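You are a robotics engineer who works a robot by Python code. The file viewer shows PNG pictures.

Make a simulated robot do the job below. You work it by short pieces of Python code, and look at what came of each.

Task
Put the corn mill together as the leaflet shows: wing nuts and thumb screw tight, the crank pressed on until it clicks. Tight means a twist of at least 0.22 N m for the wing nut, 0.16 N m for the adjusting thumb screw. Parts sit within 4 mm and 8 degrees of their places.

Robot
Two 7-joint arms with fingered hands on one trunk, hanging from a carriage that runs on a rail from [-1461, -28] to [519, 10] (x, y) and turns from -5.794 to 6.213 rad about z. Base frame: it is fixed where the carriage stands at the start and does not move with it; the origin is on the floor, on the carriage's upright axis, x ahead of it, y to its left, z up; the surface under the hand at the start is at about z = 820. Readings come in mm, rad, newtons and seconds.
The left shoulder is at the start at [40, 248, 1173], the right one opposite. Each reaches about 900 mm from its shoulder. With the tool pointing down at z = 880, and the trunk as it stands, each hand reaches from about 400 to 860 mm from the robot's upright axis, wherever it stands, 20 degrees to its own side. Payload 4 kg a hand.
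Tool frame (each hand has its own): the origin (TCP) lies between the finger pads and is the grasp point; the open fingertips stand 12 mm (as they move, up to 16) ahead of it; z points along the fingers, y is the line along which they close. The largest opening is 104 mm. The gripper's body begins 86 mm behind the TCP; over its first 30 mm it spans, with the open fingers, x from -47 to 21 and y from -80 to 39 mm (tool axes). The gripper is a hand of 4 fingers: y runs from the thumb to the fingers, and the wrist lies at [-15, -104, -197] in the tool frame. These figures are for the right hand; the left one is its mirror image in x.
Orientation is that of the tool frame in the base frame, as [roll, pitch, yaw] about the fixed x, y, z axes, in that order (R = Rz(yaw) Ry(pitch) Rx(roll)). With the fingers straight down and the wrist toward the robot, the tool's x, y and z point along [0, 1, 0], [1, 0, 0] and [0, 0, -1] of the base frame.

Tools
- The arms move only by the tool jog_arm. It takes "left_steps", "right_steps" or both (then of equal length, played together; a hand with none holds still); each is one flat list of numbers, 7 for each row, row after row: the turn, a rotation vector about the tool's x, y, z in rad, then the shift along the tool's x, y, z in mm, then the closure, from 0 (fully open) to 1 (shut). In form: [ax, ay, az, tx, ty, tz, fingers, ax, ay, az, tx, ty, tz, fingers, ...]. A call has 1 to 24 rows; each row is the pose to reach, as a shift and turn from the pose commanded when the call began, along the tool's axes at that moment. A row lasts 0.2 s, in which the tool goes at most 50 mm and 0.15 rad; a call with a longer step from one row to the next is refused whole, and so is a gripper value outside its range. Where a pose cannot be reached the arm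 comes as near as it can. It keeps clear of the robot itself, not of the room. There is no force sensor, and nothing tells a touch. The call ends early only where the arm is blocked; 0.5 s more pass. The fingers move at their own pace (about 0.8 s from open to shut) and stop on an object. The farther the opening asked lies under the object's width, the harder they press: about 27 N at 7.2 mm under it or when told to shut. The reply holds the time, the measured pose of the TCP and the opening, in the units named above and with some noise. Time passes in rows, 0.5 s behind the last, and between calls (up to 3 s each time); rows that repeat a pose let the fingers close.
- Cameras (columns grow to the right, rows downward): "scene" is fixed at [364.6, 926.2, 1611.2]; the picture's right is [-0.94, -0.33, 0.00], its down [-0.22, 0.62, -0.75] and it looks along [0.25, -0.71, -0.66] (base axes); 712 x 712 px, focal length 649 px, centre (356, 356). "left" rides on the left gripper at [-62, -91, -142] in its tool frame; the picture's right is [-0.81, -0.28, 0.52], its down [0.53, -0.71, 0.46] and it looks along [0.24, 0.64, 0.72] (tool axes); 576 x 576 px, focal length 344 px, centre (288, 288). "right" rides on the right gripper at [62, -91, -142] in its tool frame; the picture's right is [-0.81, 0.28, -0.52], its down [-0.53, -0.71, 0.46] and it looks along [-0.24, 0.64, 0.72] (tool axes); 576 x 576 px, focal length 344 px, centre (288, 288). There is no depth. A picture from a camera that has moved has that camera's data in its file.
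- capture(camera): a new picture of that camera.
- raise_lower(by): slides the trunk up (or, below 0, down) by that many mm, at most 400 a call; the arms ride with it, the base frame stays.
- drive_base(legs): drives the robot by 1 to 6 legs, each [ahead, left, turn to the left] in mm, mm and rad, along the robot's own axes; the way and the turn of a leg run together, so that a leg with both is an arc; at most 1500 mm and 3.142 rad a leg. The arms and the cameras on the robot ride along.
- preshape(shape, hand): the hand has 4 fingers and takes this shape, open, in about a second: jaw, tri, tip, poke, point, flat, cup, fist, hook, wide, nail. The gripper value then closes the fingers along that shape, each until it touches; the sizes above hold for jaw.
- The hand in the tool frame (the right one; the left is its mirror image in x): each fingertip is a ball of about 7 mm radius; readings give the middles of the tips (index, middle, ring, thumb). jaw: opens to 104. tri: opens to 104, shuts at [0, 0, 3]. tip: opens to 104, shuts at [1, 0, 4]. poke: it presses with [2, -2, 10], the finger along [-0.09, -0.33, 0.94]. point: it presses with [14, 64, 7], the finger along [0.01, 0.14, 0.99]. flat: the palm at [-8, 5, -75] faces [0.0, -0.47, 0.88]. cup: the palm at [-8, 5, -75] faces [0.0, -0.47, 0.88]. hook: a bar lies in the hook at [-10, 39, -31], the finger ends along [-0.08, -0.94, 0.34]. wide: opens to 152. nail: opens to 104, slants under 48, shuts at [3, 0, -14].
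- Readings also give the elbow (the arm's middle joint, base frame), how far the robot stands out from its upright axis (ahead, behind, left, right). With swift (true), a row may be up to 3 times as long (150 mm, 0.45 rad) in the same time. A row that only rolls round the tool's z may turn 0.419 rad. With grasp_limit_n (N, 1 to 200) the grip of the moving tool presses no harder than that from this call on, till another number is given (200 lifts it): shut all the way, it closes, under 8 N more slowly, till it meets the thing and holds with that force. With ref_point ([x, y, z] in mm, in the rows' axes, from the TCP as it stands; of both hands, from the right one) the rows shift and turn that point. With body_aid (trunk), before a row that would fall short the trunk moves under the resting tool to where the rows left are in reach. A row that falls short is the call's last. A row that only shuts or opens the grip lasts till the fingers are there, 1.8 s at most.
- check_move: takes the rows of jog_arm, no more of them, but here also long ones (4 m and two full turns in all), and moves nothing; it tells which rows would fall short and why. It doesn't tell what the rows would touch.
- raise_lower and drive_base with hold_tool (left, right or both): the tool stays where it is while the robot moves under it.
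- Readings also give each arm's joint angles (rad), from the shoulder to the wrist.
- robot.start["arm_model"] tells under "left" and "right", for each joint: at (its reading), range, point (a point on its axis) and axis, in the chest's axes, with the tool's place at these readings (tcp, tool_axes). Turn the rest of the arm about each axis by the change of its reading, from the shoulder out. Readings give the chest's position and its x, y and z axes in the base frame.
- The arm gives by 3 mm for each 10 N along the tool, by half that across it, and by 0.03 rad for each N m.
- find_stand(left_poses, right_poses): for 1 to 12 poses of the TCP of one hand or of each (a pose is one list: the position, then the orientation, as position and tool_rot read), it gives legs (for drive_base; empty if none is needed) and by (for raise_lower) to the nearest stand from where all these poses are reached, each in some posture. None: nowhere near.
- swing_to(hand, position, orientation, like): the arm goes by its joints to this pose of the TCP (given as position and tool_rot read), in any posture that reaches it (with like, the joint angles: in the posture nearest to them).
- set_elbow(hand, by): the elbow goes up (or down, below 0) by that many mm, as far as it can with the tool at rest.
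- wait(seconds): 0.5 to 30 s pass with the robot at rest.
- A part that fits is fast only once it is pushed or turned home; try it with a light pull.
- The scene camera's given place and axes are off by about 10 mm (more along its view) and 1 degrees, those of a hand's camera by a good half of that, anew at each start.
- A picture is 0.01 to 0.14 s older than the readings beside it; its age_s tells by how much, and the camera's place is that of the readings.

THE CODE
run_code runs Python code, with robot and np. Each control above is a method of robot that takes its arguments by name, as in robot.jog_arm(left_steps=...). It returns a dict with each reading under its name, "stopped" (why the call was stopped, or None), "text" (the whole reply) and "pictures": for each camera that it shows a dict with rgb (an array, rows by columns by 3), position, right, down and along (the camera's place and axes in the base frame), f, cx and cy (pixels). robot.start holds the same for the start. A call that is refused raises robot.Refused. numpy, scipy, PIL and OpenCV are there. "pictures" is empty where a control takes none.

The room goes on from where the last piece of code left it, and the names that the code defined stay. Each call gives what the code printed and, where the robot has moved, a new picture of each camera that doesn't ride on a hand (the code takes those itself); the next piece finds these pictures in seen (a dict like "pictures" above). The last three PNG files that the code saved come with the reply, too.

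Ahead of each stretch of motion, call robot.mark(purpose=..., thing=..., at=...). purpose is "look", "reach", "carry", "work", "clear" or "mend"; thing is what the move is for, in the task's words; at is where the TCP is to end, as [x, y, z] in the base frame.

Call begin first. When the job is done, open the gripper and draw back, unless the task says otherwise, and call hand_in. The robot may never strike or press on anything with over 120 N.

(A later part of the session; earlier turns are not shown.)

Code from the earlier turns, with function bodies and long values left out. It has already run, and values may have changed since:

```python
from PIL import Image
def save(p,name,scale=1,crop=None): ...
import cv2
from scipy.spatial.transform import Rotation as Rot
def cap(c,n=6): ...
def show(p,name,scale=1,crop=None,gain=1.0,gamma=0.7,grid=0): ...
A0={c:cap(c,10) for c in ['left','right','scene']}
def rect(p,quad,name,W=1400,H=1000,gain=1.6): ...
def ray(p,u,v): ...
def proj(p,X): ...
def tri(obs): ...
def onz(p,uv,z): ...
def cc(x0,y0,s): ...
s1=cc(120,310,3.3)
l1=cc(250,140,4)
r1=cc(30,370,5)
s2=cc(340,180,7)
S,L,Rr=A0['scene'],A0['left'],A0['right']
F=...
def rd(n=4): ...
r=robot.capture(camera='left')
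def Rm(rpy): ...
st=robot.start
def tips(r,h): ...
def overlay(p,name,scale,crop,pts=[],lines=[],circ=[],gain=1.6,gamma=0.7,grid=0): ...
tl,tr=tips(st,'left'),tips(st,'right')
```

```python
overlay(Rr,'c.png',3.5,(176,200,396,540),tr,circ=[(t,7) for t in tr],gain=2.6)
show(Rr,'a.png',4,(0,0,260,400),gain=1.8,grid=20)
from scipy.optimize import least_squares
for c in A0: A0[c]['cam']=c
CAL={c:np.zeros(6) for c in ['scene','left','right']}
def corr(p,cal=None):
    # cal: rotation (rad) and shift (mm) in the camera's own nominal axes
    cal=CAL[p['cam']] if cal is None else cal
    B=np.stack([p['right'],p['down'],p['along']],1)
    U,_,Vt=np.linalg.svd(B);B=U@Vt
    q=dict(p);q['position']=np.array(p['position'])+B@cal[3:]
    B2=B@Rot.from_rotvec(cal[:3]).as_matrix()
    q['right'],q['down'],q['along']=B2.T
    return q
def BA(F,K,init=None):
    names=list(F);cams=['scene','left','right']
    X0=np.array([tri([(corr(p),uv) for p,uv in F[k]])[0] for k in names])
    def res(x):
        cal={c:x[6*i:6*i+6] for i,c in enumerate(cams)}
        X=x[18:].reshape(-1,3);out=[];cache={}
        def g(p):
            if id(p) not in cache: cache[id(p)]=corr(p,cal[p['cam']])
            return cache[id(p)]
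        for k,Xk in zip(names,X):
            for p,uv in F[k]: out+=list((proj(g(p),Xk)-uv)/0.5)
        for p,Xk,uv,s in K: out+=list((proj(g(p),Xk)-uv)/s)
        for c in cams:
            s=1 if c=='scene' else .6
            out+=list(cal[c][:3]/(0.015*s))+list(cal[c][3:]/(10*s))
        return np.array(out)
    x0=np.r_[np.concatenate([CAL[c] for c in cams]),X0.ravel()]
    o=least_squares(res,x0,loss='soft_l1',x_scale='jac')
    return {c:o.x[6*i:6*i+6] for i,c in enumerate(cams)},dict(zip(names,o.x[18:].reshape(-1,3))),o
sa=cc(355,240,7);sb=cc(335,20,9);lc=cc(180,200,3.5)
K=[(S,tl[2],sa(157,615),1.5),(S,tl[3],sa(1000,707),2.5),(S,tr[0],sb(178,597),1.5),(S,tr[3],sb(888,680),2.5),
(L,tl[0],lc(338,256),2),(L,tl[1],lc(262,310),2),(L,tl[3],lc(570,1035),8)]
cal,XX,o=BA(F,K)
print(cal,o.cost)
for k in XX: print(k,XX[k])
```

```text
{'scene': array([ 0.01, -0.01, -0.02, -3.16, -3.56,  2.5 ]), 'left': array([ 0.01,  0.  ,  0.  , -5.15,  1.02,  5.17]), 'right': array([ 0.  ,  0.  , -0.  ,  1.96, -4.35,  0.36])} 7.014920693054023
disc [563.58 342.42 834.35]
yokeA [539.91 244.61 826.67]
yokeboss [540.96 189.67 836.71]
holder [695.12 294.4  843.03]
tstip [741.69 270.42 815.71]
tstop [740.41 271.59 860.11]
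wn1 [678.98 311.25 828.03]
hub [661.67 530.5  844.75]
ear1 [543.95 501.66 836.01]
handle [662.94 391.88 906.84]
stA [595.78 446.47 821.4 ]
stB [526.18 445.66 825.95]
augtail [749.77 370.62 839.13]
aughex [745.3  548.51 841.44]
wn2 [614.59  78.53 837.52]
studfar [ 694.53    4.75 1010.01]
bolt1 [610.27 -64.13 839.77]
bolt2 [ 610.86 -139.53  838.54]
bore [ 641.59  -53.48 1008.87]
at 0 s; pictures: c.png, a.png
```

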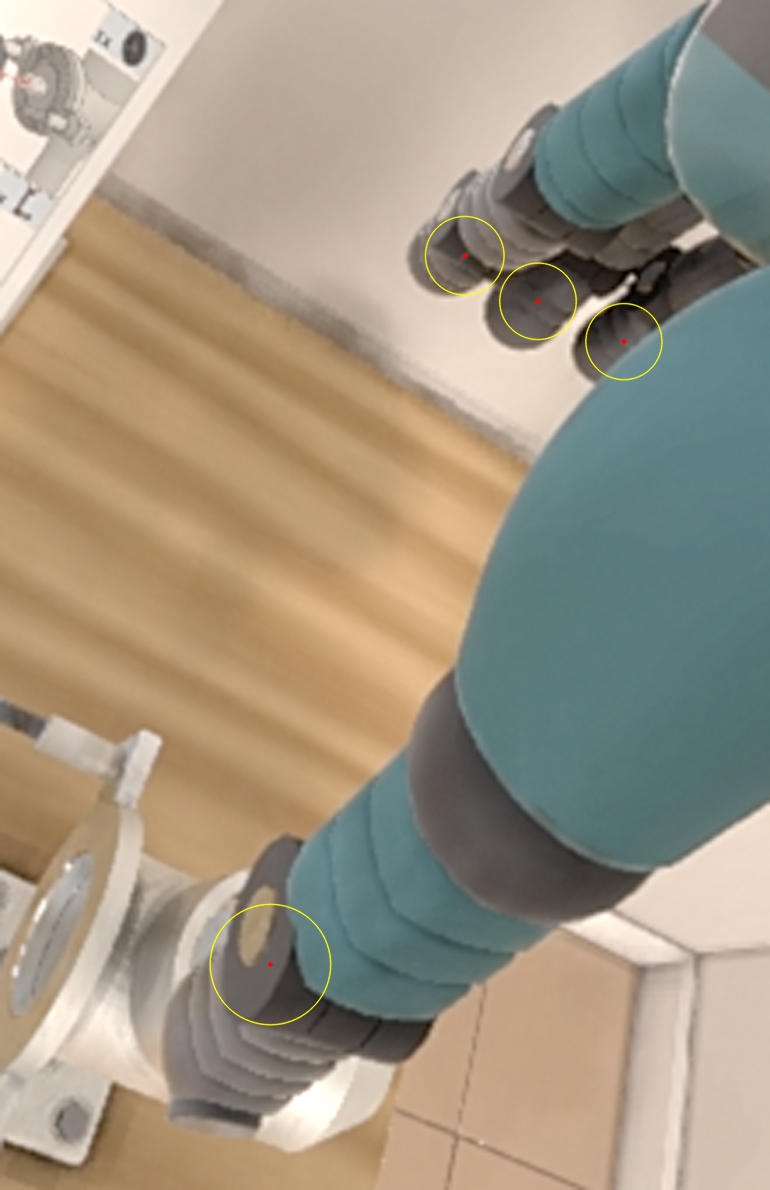

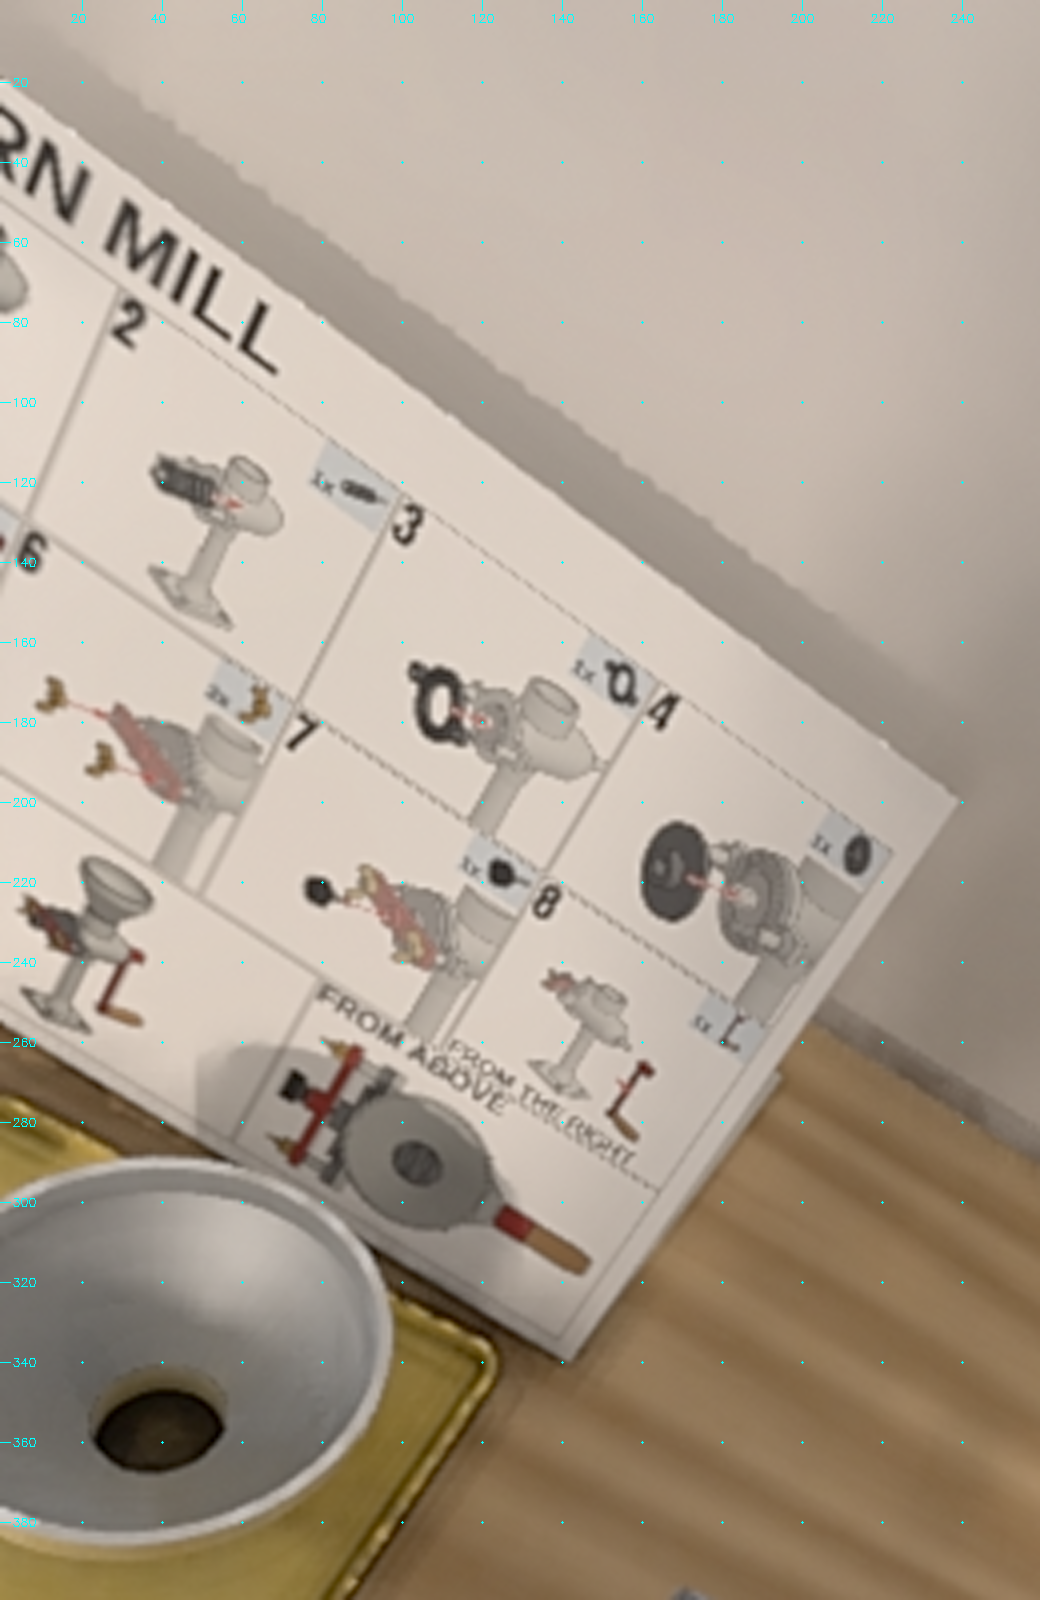

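```python
AM=robot.start['arm_model']
def rotm(a,t):
    K_=np.array([[0,-a[2],a[1]],[a[2],0,-a[0]],[-a[1],a[0],0]]);return np.eye(3)+np.sin(t)*K_+(1-np.cos(t))*K_@K_
MD={}
for h in AM:
    m=AM[h];ax=np.array(m['axis']);ax/=np.linalg.norm(ax,axis=1)[:,None]
    MD[h]=dict(at=np.array(m['at']),rng=np.array(m['range']),pt=np.array(m['point']),ax=ax,tcp=np.array(m['tcp']),R=np.array(m['tool_axes']).T)
def fk(h,q):
    m=MD[h];R=np.eye(3);t=np.zeros(3);P=[];A=[]
    for i in range(7):
        P.append(R@m['pt'][i]+t);A.append(R@m['ax'][i])
        Ri=rotm(m['ax'][i],q[i]-m['at'][i]);ti=m['pt'][i]-Ri@m['pt'][i]
        t=R@ti+t;R=R@Ri
    return R@m['tcp']+t,R@m['R'],np.array(P),np.array(A)
def Rz(a): return rotm(np.array([0,0,1.]),a)
def ik(h,p,R,q0,stand=(0,0,1172.5),it=60,center=0.05):
    # stand: x, heading, chest z
    C=np.array([stand[0],stand[0]*0.019,stand[2]]);Rc=Rz(stand[1])
    p=Rc.T@(np.array(p)-C);R=Rc.T@R;q=np.array(q0,float);rg=MD[h]['rng'];mid=rg.mean(1);hw=(rg[:,1]-rg[:,0])/2
    for k in range(it):
        x,Rt,P,A=fk(h,q)
        e=np.r_[(p-x)/300,Rot.from_matrix(R@Rt.T).as_rotvec()]
        J=np.r_[np.cross(A,x-P).T/300,A.T]
        Jp=J.T@np.linalg.inv(J@J.T+1e-3*np.eye(6))
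        g=-((q-mid)/hw)**5/hw
        dq=Jp@e+(center*4*(np.eye(7)-Jp@J)@g if k<it-8 else 0)
        n=np.abs(dq).max()
        if n>0.3:dq*=0.3/n
        q=np.clip(q+dq,rg[:,0]+.02,rg[:,1]-.02)
    x,Rt,P,A=fk(h,q)
    err=np.linalg.norm(p-x)+300*np.linalg.norm(Rot.from_matrix(R@Rt.T).as_rotvec())
    return q,err,np.min(np.minimum(q-rg[:,0],rg[:,1]-q)),Rc@P[3]+C
D=np.deg2rad
def Rdown(psi):
    y=np.array([np.cos(D(psi)),np.sin(D(psi)),0]);z=np.array([0,0,-1.]);return np.stack([np.cross(y,z),y,z],1)
def Rside(phi,sg=-1):
    y=np.array([np.cos(D(phi)),0,-np.sin(D(phi))]);z=np.array([0,sg*1.,0]);return np.stack([np.cross(y,z),y,z],1)
poses={'aug':([746,490,840],Rdown(0)),'augin':([641,-10,1009],Rdown(0)),'ring':([545,555,838],Rdown(0)),'yoke':([541,190,835],Rdown(0)),'wn2':([614,78,835],Rdown(-80)),'wn2b':([614,78,835],Rdown(10)),
'ts':([741,271,855],Rdown(0)),'s90':([641,-40,1009],Rside(90)),'s150':([694,10,1009],Rside(150)),'s-40':([694,10,1009],Rside(-40)),'n150':([588,10,1009],Rside(150)),'n-40':([588,10,1009],Rside(-40))}
q0=np.array(st['left_joint angles'])
for stand in [(0,0,1172),(80,0,1172),(120,0,1172),(120,0.2,1172),(120,-0.2,1172),(160,0,1172),(120,0,1250),(120,0,1100)]:
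    s=''
    for k,(p,R) in poses.items():
        q,e,mg,el=ik('left',p,R,q0,stand)
        s+=f'{k}:{"X%d"%e if e>2 else "%.2f"%mg} '
    print(stand,s)
Sc=corr(S,cal['scene'])
for n,uv in dict(leafBL=(151,508),tableback1=(0,500),tableback2=(260,232),tfront1=(352,700),tfront2=(478,330),tray1=(137,572),tray2=(354,652),tray3=(447,386),hop=(311,388),ring=(315,619),ear2=(293,654)).items(): print(n,onz(Sc,uv,822))
```

```text
(0, 0, 1172) aug:0.51 augin:0.51 ring:0.99 yoke:0.53 wn2:0.76 wn2b:0.56 ts:0.90 s90:0.64 s150:X79 s-40:0.38 n150:0.25 n-40:0.49 
(80, 0, 1172) aug:0.98 augin:0.43 ring:0.73 yoke:0.27 wn2:0.78 wn2b:0.43 ts:0.81 s90:0.64 s150:0.14 s-40:0.46 n150:0.14 n-40:0.54 
(120, 0, 1172) aug:0.99 augin:0.41 ring:0.62 yoke:0.15 wn2:0.74 wn2b:0.36 ts:0.78 s90:0.55 s150:0.23 s-40:0.49 n150:0.11 n-40:0.56 
(120, 0.2, 1172) aug:0.97 augin:0.49 ring:0.75 yoke:0.30 wn2:0.78 wn2b:0.44 ts:0.81 s90:0.65 s150:0.09 s-40:0.39 n150:0.16 n-40:0.51 
(120, -0.2, 1172) aug:0.94 augin:0.34 ring:0.55 yoke:X13 wn2:0.56 wn2b:0.31 ts:0.63 s90:0.47 s150:0.16 s-40:0.55 n150:0.10 n-40:0.42 
(160, 0, 1172) aug:0.96 augin:0.39 ring:0.53 yoke:0.03 wn2:0.59 wn2b:0.30 ts:0.65 s90:0.47 s150:0.17 s-40:0.52 n150:0.09 n-40:0.45 
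(120, 0, 1250) aug:1.12 augin:0.40 ring:0.74 yoke:0.29 wn2:0.87 wn2b:0.50 ts:0.91 s90:0.70 s150:0.27 s-40:0.44 n150:0.21 n-40:0.50 
(120, 0, 1100) aug:0.86 augin:0.42 ring:0.56 yoke:0.06 wn2:0.68 wn2b:0.31 ts:0.67 s90:0.44 s150:0.12 s-40:0.55 n150:0.05 n-40:0.44 
leafBL [840.65 483.73 822.  ]
tableback1 [1055.41  550.74  822.  ]
tableback2 [1054.07 -289.95  822.  ]
tfront1 [471.78 629.33 822.  ]
tfront2 [ 483.76 -106.29  822.  ]
tray1 [798.94 578.67 822.  ]
tray2 [489.13 576.39 822.  ]
tray3 [500.83  72.92 822.  ]
hop [724.18 165.12 822.  ]
ring [550.14 554.57 822.  ]
ear2 [557.67 604.96 822.  ]
at 0 s; pictures: none, as the robot has not moved
```

```python
from scipy.interpolate import CubicSpline, PchipInterpolator
from scipy.spatial.transform import Slerp
CMD={h:dict(p=np.array(st[h+'_position'],float),R=Rdown(0),g=0.0) for h in ['left','right']}
LAST={'r':st}
def path(h,wps,n=None,v=35.,w=0.12,ease=True):
    # wps: list of (p,R,g); returns list of poses
    c=CMD[h];Ps=[c['p']];Rs=[c['R']];Gs=[c['g']]
    for wp in wps:
        p,R,g=(list(wp)+[None,None])[:3]
        Ps.append(np.array(Ps[-1] if p is None else p,float));Rs.append(Rs[-1] if R is None else R);Gs.append(Gs[-1] if g is None else g)
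    d=[max(np.linalg.norm(Ps[i+1]-Ps[i])/v,np.linalg.norm(Rot.from_matrix(Rs[i+1]@Rs[i].T).as_rotvec())/w,1e-3) for i in range(len(wps))]
    s=np.r_[0,np.cumsum(d)]
    if n is None: n=max(1,int(np.ceil(s[-1]*(1.12 if ease else 1))))
    t=np.arange(1,n+1)/n
    if ease and n>=4:
        sp=np.minimum(1,np.minimum(np.arange(n)+1,n-np.arange(n))/2.);t=np.cumsum(sp)/sp.sum()
    t=np.clip(t*s[-1],0,s[-1])
    P=PchipInterpolator(s,np.array(Ps))(t);RR=Slerp(s,Rot.from_matrix(np.array(Rs)))(t).as_matrix();G=np.interp(t,s,Gs)
    return list(zip(P,RR,G))
def rows(h,ps):
    c=CMD[h];out=[]
    for p,R,g in ps:
        out+=list(Rot.from_matrix(c['R'].T@R).as_rotvec())+list(c['R'].T@(p-c['p']))+[float(np.clip(g,0,1))]
    return [float(x) for x in out]
def meas(h,r=None):
    r=r or LAST['r'];return np.array(r[h+'_position'],float),Rm(r[h+'_tool_rot'])
def rep(r,hs):
    for h in hs:
        p,R=meas(h,r);c=CMD[h]
        print(h,'t',r['time'],'pos',p,'d',p-c['p'],'drot(deg)',np.rad2deg(Rot.from_matrix(R@c['R'].T).as_rotvec()),'gap',r[h+'_finger_gap'],'q',np.array(r[h+'_joint angles']))
    if r['stopped']: print('STOPPED',r['stopped'])
LOG=[]
def play(pl=None,pr=None,quiet=False,**kw):
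    d={h:p for h,p in (('left',pl),('right',pr)) if p}
    n=max(len(p) for p in d.values())
    for h in d: d[h]=d[h]+[d[h][-1]]*(n-len(d[h]))
    k=int(np.ceil(n/24));cuts=[int(round(n*i/k)) for i in range(k+1)]
    for a,b in zip(cuts,cuts[1:]):
        r=robot.jog_arm(**{h+'_steps':rows(h,d[h][a:b]) for h in d},**kw)
        LAST['r']=r
        for h in d:
            p,R,g=d[h][b-1];CMD[h]=dict(p=np.array(p),R=np.array(R),g=float(g))
        LOG.append(({h:dict(CMD[h]) for h in CMD},{k_:v for k_,v in r.items() if k_!='pictures'}))
        if r['stopped']:
            print(r['text']);break
    if not quiet: rep(r,d)
    return r
def check(pl=None,pr=None):
    d={h:p for h,p in (('left',pl),('right',pr)) if p}
    for h in d:
        ps=d[h]
        if len(ps)>24: ps=[ps[i] for i in np.linspace(0,len(ps)-1,24).round().astype(int)]
        print(h,robot.check_move(**{h+'_steps':rows(h,ps)})['text'])
def cap(c,n=6):
    ps=[robot.capture(camera=c)['pictures'][c] for _ in range(n)]
    p=dict(ps[-1]);p['cam']=c
    p['rgbf']=np.mean([q['rgb'].astype(np.float32) for q in ps],axis=0)
    p['rgb']=np.clip(p['rgbf']+.5,0,255).astype(np.uint8)
    for k in ['position','right','down','along']:
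        p[k]=np.mean([q[k] for q in ps],axis=0)
    p['sd']=np.std([q['position'] for q in ps],axis=0)
    return p
# nominal mounts
MNT={}
for h in ['left','right']:
    p=A0[h];pp,R=meas(h,st);B=np.stack([p['right'],p['down'],p['along']],1)
    B0=np.stack([st['pictures'][h][k] for k in ['right','down','along']],1) if h in st['pictures'] else B
    MNT[h]=(R.T@(p['position']-pp),R.T@B0);print(h,MNT[h])
def lookpose(h,C,T,uv,rightdir):
    # tool pose whose camera at C sees T at pixel uv
    a=np.array(T,float)-C;a/=np.linalg.norm(a);rr=np.array(rightdir,float);rr-=a*(rr@a);rr/=np.linalg.norm(rr)
    B1=np.stack([rr,np.cross(a,rr),a],1)
    d=np.array([(uv[0]-288)/344.4,(uv[1]-288)/344.4,1]);d/=np.linalg.norm(d);r2=np.array([1.,0,0]);r2-=d*(r2@d);r2/=np.linalg.norm(r2)
    B=B1@np.stack([r2,np.cross(d,r2),d],1).T
    U,_,Vt=np.linalg.svd(B@MNT[h][1].T);R=U@Vt
    return np.array(C)-R@MNT[h][0],R
pO,RO=lookpose('right',np.array([385,-10,1085.]),[641,-10,1009],(135,270),[0,-1,0])
print(pO,RO)
for t in [[6,59,10],[-28,60,10],[0,-60,10],[-15,-104,-197]]: print(pO+RO@t)
print(ik('right',pO,RO,st['right_joint angles']))
check(pr=path('right',[(pO,RO,0)]))
check(pl=path('left',[([600,470,1090],None,0),([746,495,960],None,0.3),([746,495,842],None,0.3)]))
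```

```text
left (array([ -63.72,  -92.04, -142.79]), array([[-0.81,  0.53,  0.24],
       [-0.27, -0.71,  0.65],
       [ 0.52,  0.46,  0.72]]))
right (array([  63.24,  -90.89, -141.64]), array([[-0.81, -0.53, -0.24],
       [ 0.28, -0.71,  0.64],
       [-0.52,  0.45,  0.73]]))
[524.65 -83.84 999.15] [[ 0.28  0.68  0.67]
 [ 0.83 -0.53  0.19]
 [ 0.49  0.51 -0.71]]
[ 573.3  -108.23 1024.74]
[ 564.36 -136.89 1008.74]
[490.5 -50.2 961.7]
[ 316.57  -78.18 1079.92]
(array([ 2.02,  0.43, -2.27,  2.29, -2.73,  1.65, -0.35]), np.float64(3.76097683814009e-13), np.float64(0.131515089450692), array([ 322.45, -363.4 , 1287.37]))
right every row is in reach
right fingertips at the last pose, as now bent (base frame): [[567.0, -109.0, 1028.0], [564.0, -123.0, 1020.0], [556.0, -138.0, 1015.0], [485.0, -52.0, 967.0]]
left every row is in reach
left fingertips at the last pose, as now bent (base frame): [[803.0, 488.0, 839.0], [804.0, 505.0, 838.0], [805.0, 522.0, 842.0], [686.0, 494.0, 840.0]]
at 0 s; pictures: scene
```

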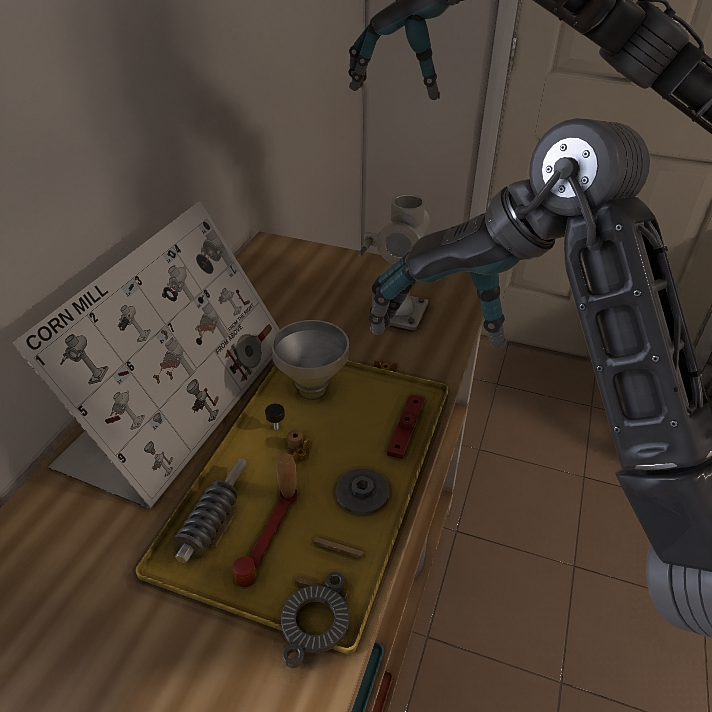

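```python
t=cap('left',12);print(t['sd'],t['position'],t['along'])
for h,sg in (('left',-1),('right',1)):
    p=A0[h];B=np.stack([p['right'],p['down'],p['along']],1)
    print(h,Rdown(0).T@B, p['position']-Rdown(0)@np.array([62*sg,-91,-142]))
pO,RO=lookpose('right',np.array([368,-10,1092.]),[641,-10,1009],(135,270),[0,-1,0])
sl=Slerp([0,1],Rot.from_matrix([Rdown(0),RO]))
R1=sl(0.35).as_matrix();R2=sl(0.7).as_matrix()
pr1=np.array([600,-110,1205.]);pr2=np.array([545,-110,1105.])
def vcam(h,p,R):
    B=R@MNT[h][1];return dict(position=p+R@MNT[h][0],right=B[:,0],down=B[:,1],along=B[:,2],f=344.4,cx=288,cy=288)
for p,R in ((pr1,R1),(pr2,R2),(pO,RO)):
    print(proj(vcam('right',p,R),[[641,-53,1009],[694,5,1009],[588,5,1009],[641,-100,1070],[641,-190,1009],[614,78,835]]).ravel())
check(pr=path('right',[(pr1,R1),(pr2,R2),(pO,RO)]))
robot.mark(purpose='reach',thing='auger',at=[746,492,842])
r=play(path('left',[([575,455,1110],None,0.1)],n=6),path('right',[(pr1,R1)],n=6))
A1={c:cap(c,8) for c in ['left','right','scene']}
show(A1['left'],'a.png',2,gain=1.6);show(A1['right'],'b.png',2,gain=1.6)
```

```text
[0. 0. 0.] [ 375.8  323.2 1337.8] [ 0.64  0.24 -0.73]
left [[-0.81  0.53  0.24]
 [-0.27 -0.71  0.64]
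 [ 0.52  0.46  0.73]] [ 466.8  385.2 1195.8]
right [[-0.81 -0.53 -0.24]
 [ 0.27 -0.71  0.64]
 [-0.52  0.46  0.72]] [ 650.8   -2.5 1295.6]
[140.31 421.62  98.52 355.53  35.07 470.92 211.25 402.3  278.93 454.31
 -27.68 491.09]
[167.46 358.87 103.43 313.25  64.68 409.15 240.87 304.28 319.39 369.8
 -23.81 524.07]
[193.31 269.99 115.75 252.26 108.54 295.44 255.45 197.52 338.45 270.
  11.19 504.32]
right every row is in reach
right fingertips at the last pose, as now bent (base frame): [[550.0, -109.0, 1034.0], [547.0, -123.0, 1026.0], [539.0, -138.0, 1020.0], [467.0, -52.0, 973.0]]
left t 1.7 pos [ 572.4  455.4 1111. ] d [-2.6  0.4  1. ] drot(deg) [-0.06  0.21  0.01] gap 95.2 q [ 0.98  1.11 -0.41  1.66  1.14 -1.58  0.26]
right t 1.7 pos [ 597.9 -110.1 1203.7] d [-2.1 -0.1 -1.3] drot(deg) [ 0.13  0.04 -0.09] gap 103.7 q [ 1.91  0.68 -1.43  1.8  -2.04  1.48 -1.81]
at 2 s; pictures: scene, a.png, b.png
```

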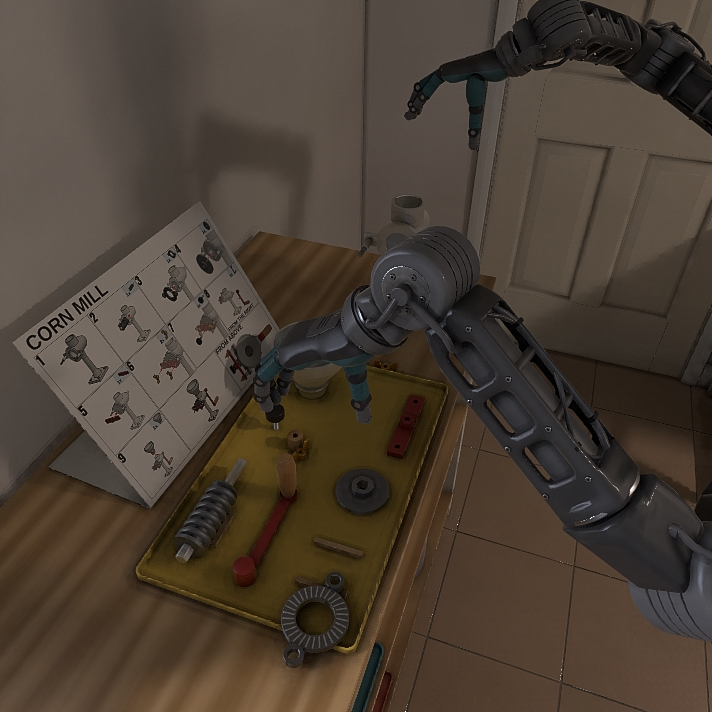

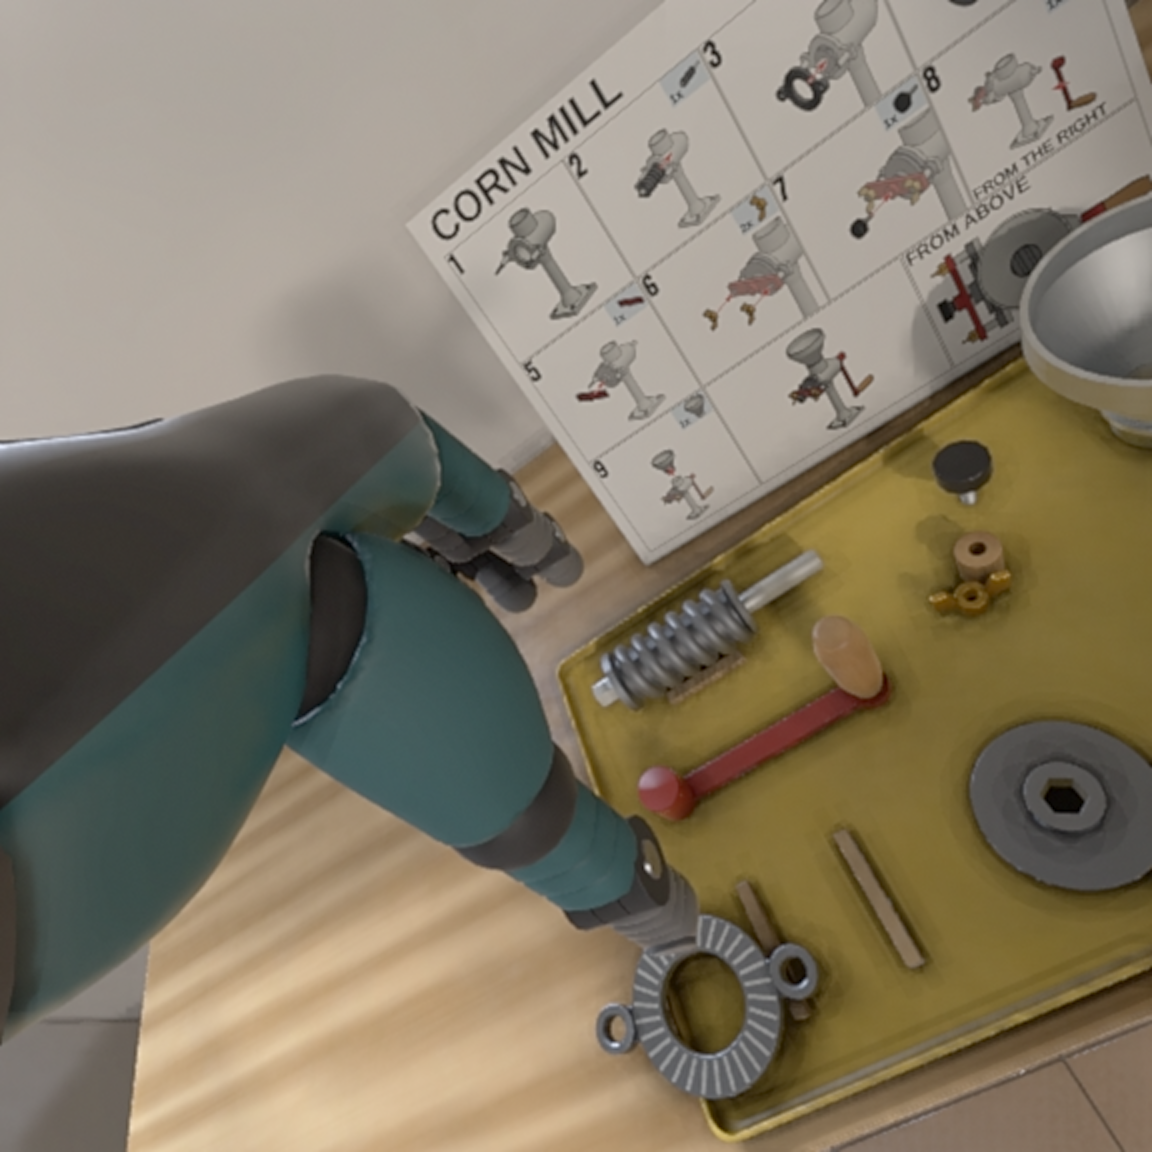

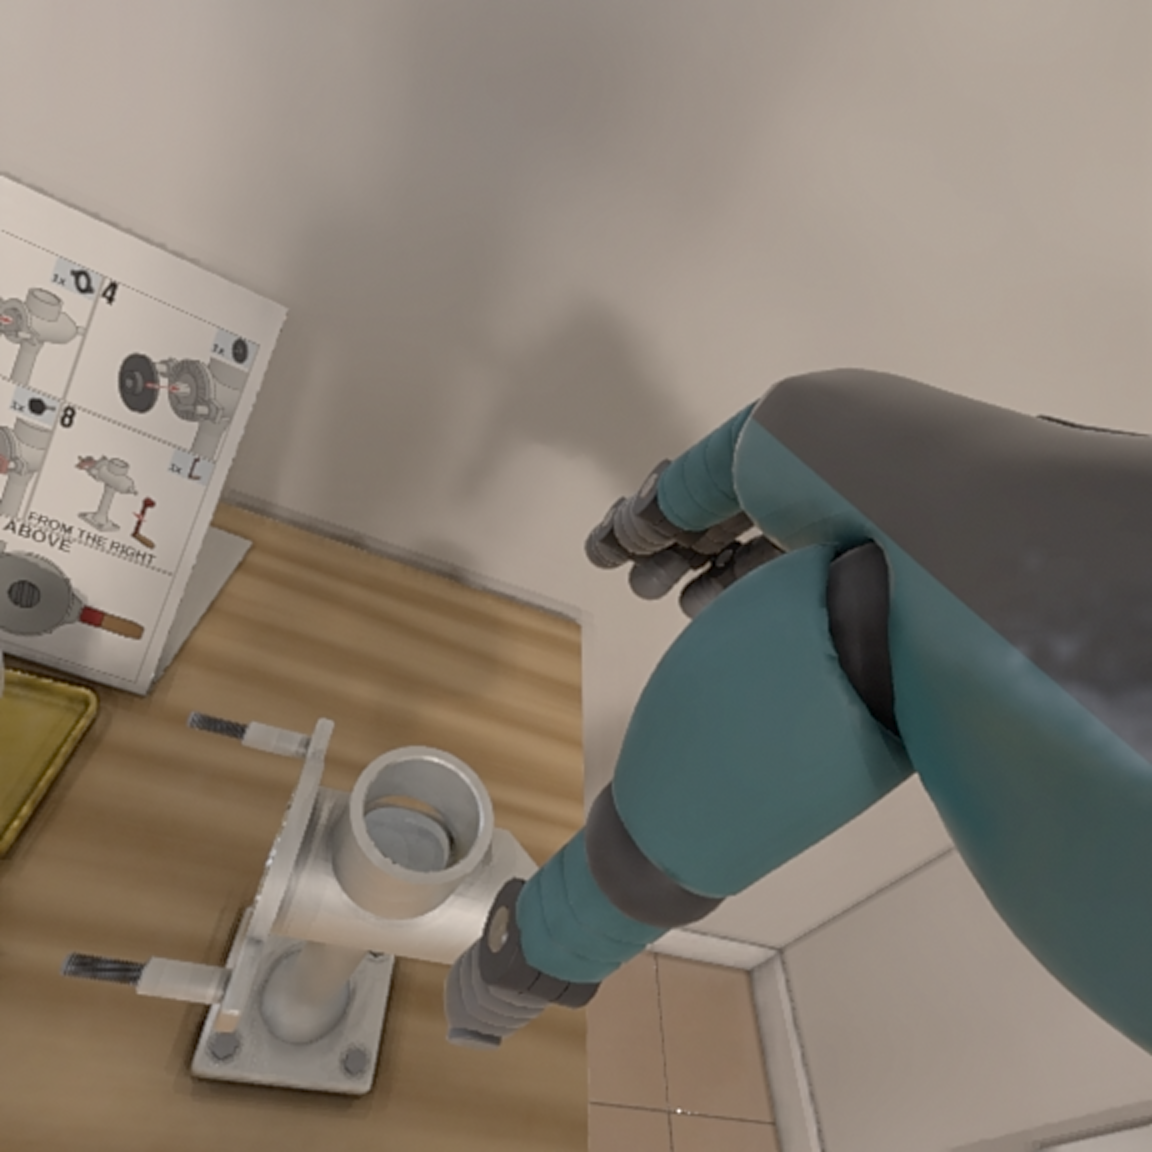

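```python
for h,sg in (('left',-1),('right',1)):
    p=A1[h];B=np.stack([p['right'],p['down'],p['along']],1);pp,R=meas(h)
    print(h,p['sd'],p['position']-R@np.array([62*sg,-91,-142]),pp)
r=play(path('left',[([685,505,1020],None,0.2)],n=6),path('right',[(pr2,R2)],n=6))
A2={c:cap(c,8) for c in ['left','right','scene']}
for h,sg in (('left',-1),('right',1)):
    p=A2[h];B=np.stack([p['right'],p['down'],p['along']],1);pp,R=meas(h)
    print(h,p['sd'],p['position']-R@np.array([62*sg,-91,-142]),pp)
show(A2['left'],'a.png',2,gain=1.6);show(A2['right'],'b.png',2,gain=1.6)
```

```text
left [0. 0. 0.] [ 572.18  456.18 1110.21] [ 572.4  455.4 1111. ]
right [0. 0. 0.] [ 599.47 -109.99 1204.58] [ 597.9 -110.1 1203.7]
left t 3.4 pos [ 684.4  505.3 1021.1] d [-0.6  0.3  1.1] drot(deg) [-0.06  0.21  0.01] gap 85.6 q [ 1.1   0.85 -0.53  1.11  0.97 -1.34 -0.04]
right t 3.4 pos [ 543.9 -110.2 1103.7] d [-1.1 -0.2 -1.3] drot(deg) [-0.01  0.18  0.17] gap 103.8 q [ 1.74  0.82 -1.56  2.25 -2.51  1.54 -1.24]
left [0. 0. 0.] [ 684.28  504.98 1021.41] [ 684.4  505.3 1021.1]
right [0. 0. 0.] [ 545.01 -108.33 1104.22] [ 543.9 -110.2 1103.7]
at 3 s; pictures: scene, a.png, b.png
```

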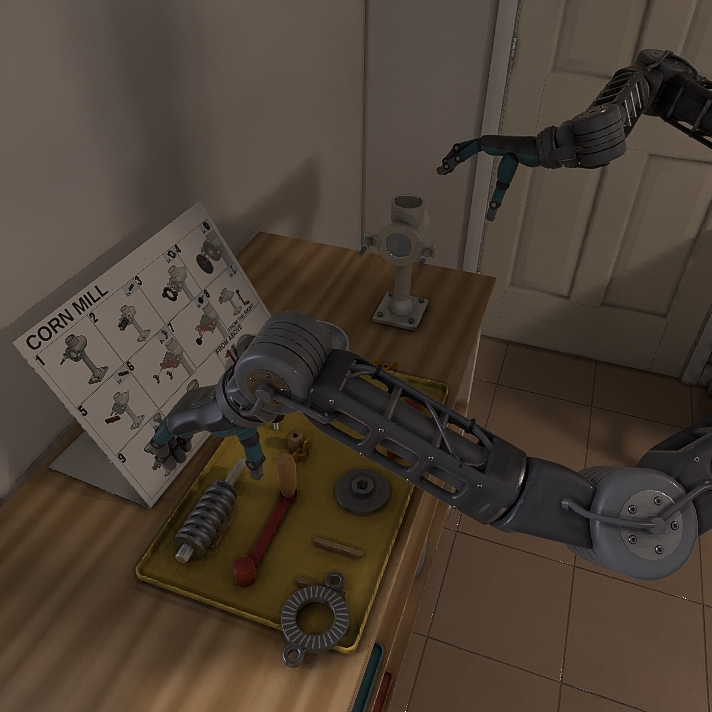

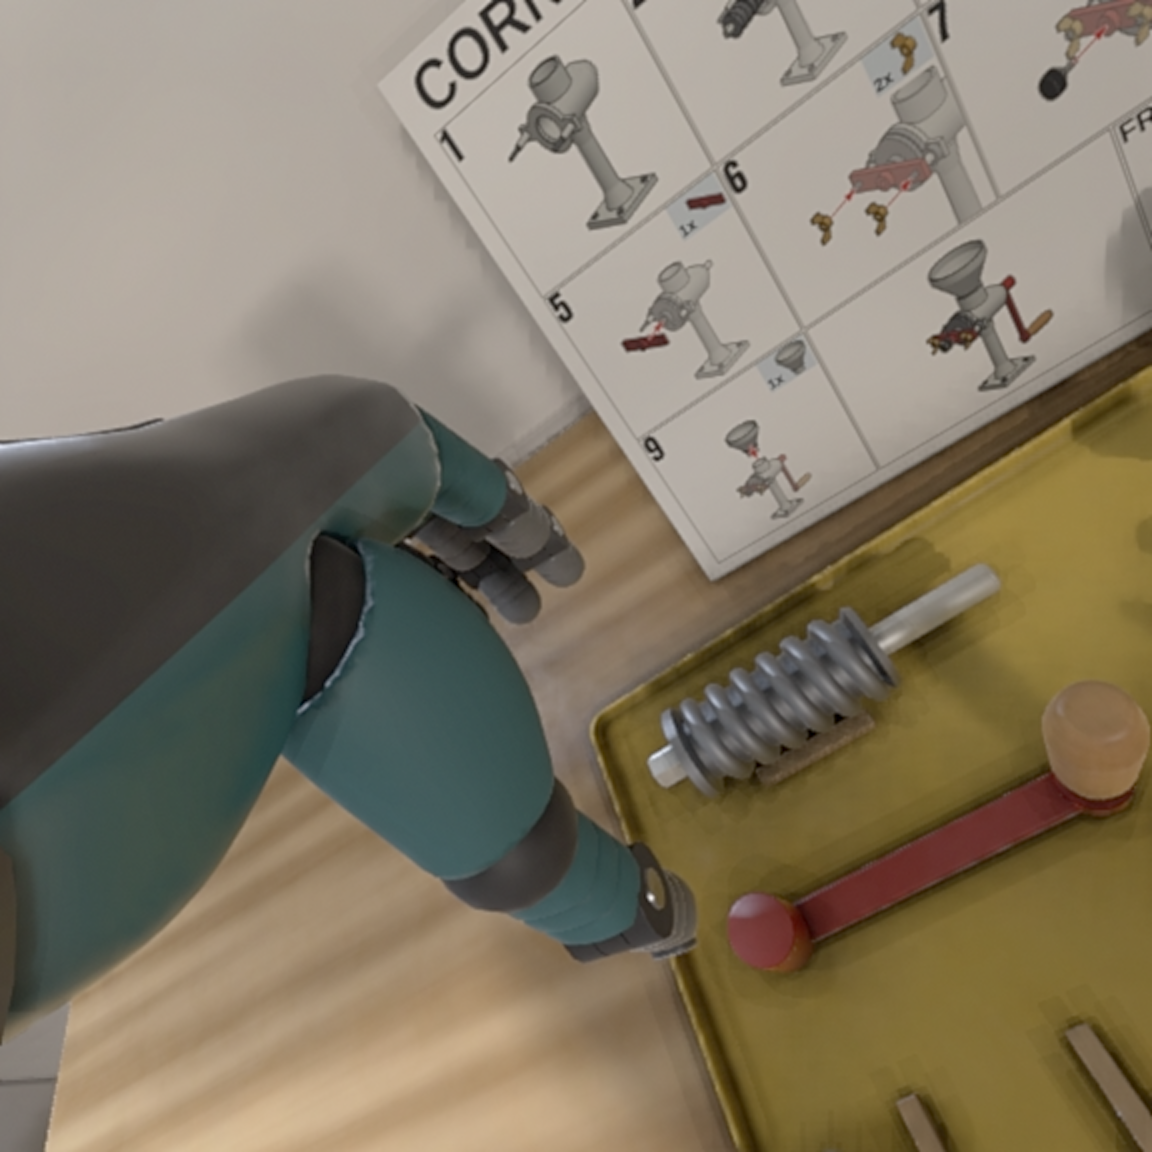

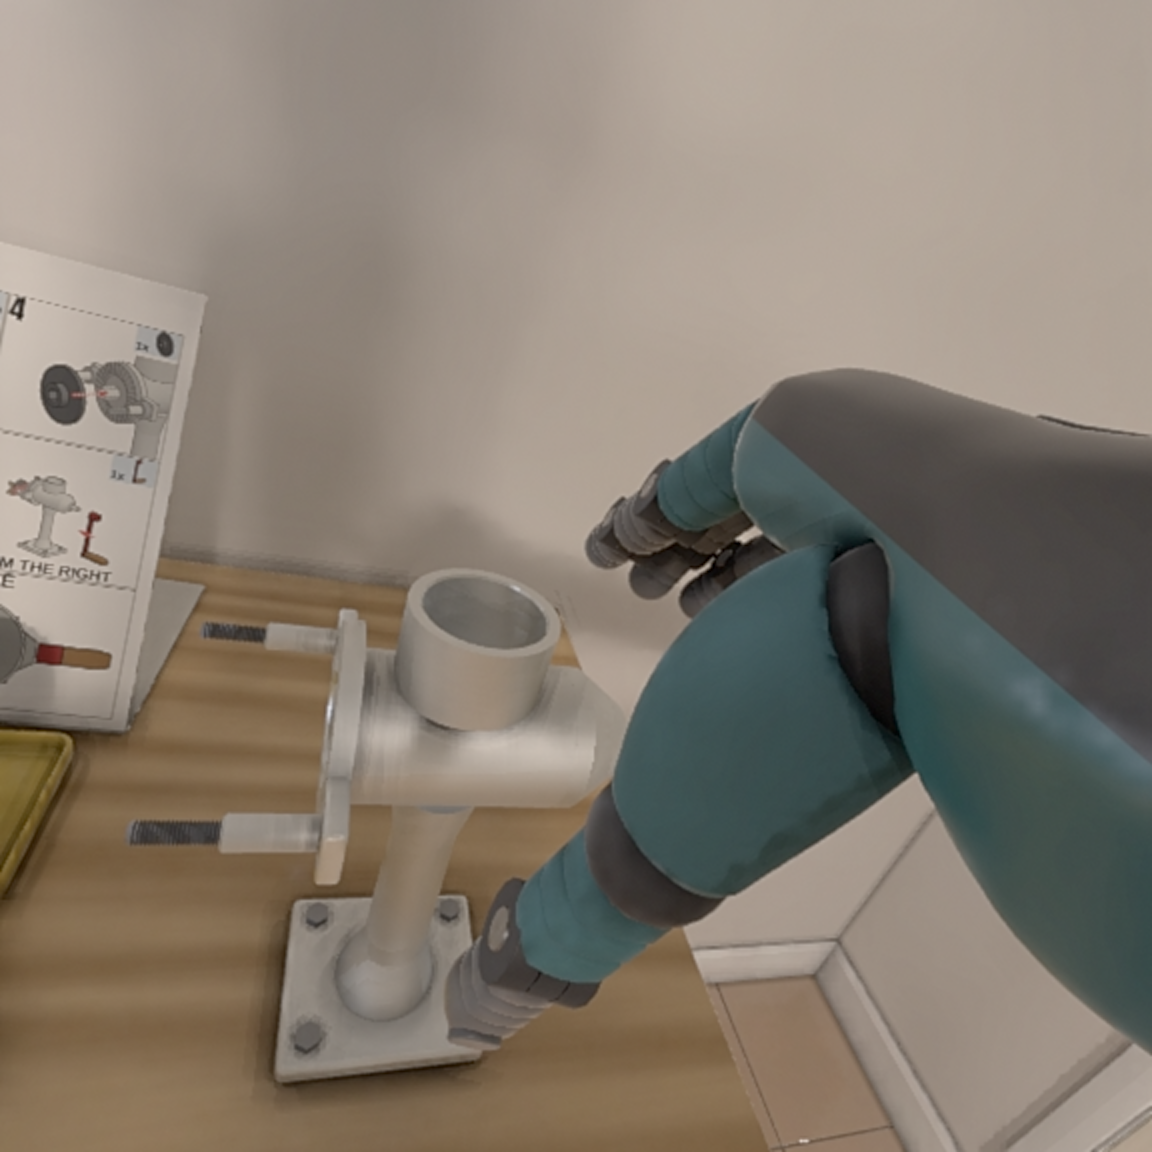

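```python
h2=cc(0,0,2);l17=cc(0,0,1.7);r4=cc(0,0,4)
L1,L2,R1v,R2v,S2=A1['left'],A2['left'],A1['right'],A2['right'],A2['scene']
F['leafTL']=[(S,np.array([13.2,342.3])),(L,l17(342,263)),(L1,h2(405,223)),(L2,h2(377,88))]
F['leafBL']=[(S,np.array([151,508.])),(L,l1(189,578)),(L1,h2(647,566)),(L2,h2(712,582))]
F['leafTR']=[(S,np.array([199.7,201.5])),(Rr,r4(960,799)),(R1v,h2(288,308)),(R2v,h2(207,296))]
F['leafBR']=[(Rr,r4(572,1360)),(R1v,h2(146,695)),(R2v,h2(128,732))]
F['disc'].append((L1,h2(1063,796)));F['holder'].append((L1,h2(978,549)));F['wn1'].append((L1,h2(972,596)))
F['hub']+=[(L1,h2(660,789)),(L2,h2(762,929))];F['ear1'].append((L1,h2(794,970)))
F['tstop'].append((L1,h2(962,463)))
F['studfar']+=[(R1v,h2(191,721)),(R2v,h2(204,631))]
F['bolt1']+=[(R1v,h2(225,1045)),(R2v,h2(307,1036))];F['bolt2']+=[(R1v,h2(354,1060))]
F['studnear']=[(Rr,r1(430,664)),(R1v,h2(66,965)),(R2v,h2(130,833))]
F['socket']=[(S,s2(480,152)),(R1v,h2(421,815)),(R2v,h2(484,615))]
K=[(S,tl[2],sa(157,615),2.5),(S,tr[0],sb(178,597),2.5)]
cal,XX,o=BA(F,K);CAL.update(cal)
np.set_printoptions(precision=3)
print(cal,o.cost)
np.set_printoptions(precision=2)
for k in XX: print(k,XX[k],[np.round(proj(corr(p),XX[k])-uv,1).tolist() for p,uv in F[k]])
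```

```text
{'scene': array([ 0.008, -0.014, -0.022,  5.546, -3.916, -2.729]), 'left': array([ 0.002, -0.01 ,  0.001, -5.268, -2.249, -0.112]), 'right': array([-0.005,  0.002, -0.003,  6.077, -4.915,  8.226])} 30.254125934138393
disc [562.07 346.62 839.82] [[-0.1, 0.1], [-0.3, 0.6], [0.3, -0.3]]
yokeA [539.63 247.87 831.1 ] [[-0.1, -0.1], [0.0, 0.1]]
yokeboss [541.05 192.95 841.04] [[-0.3, -0.2], [0.1, 0.3]]
holder [693.9  299.48 849.09] [[-0.2, -0.0], [-0.3, 0.3], [0.3, -0.1]]
tstip [740.5  275.69 821.99] [[0.3, 0.3], [-0.1, -0.5]]
tstop [739.2  276.9  866.36] [[-0.1, 0.0], [-0.3, 0.0], [0.3, -0.0]]
wn1 [677.48 316.23 834.09] [[0.1, 0.2], [-0.2, 0.1], [0.1, -0.3]]
hub [657.94 535.05 851.66] [[0.2, -0.1], [0.2, 1.1], [0.8, -0.8], [-1.2, 0.1]]
ear1 [541.02 505.69 842.57] [[0.3, 0.1], [-0.3, 0.4], [0.1, -0.6]]
handle [661.17 395.75 912.29] [[-0.3, -0.3], [0.1, 0.5]]
stA [593.83 450.45 827.21] [[-0.2, -0.1], [0.1, 0.2]]
stB [524.36 449.11 831.17] [[0.2, 0.1], [-0.1, -0.2]]
augtail [747.92 375.64 845.55] [[0.2, 0.2], [-0.1, -0.3]]
aughex [742.02 553.54 848.82] [[-0.0, -0.0], [0.0, 0.0]]
wn2 [618.5   70.87 831.51] [[0.0, 0.0], [0.0, -0.0]]
studfar [ 698.63   -2.72 1007.03] [[0.2, 0.1], [0.3, 0.1], [-0.4, -0.5], [0.1, 0.2]]
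bolt1 [614.22 -72.89 833.88] [[0.2, 0.2], [0.4, -0.1], [-1.1, 0.0], [0.3, -0.1]]
bolt2 [ 615.68 -147.29  834.74] [[0.1, -0.2], [0.3, -1.3], [-0.2, 0.6]]
bore [ 645.53  -60.29 1006.67] [[-0.3, -0.0], [-0.0, 0.1]]
leafTL [ 989.93  479.55 1089.42] [[0.0, -0.2], [-0.7, -0.0], [0.6, -0.0], [-0.1, 0.1]]
leafBL [841.68 485.87 822.84] [[0.0, 0.1], [-0.6, -0.3], [0.7, -0.9], [-0.1, 0.6]]
leafTR [ 973.66   56.51 1087.28] [[-0.1, -0.6], [-0.1, -0.1], [0.1, 0.2], [-0.2, 0.1]]
leafBR [824.07  62.82 822.28] [[-0.1, -0.0], [0.3, 0.1], [-0.2, -0.1]]
studnear [ 589.99   -4.8  1007.66] [[0.0, 0.1], [-1.1, -0.5], [0.6, 0.2]]
socket [ 645.95 -109.35 1068.36] [[-0.1, 0.1], [-0.0, 0.1], [0.0, -0.1]]
at 3 s; pictures: none, as the robot has not moved
```

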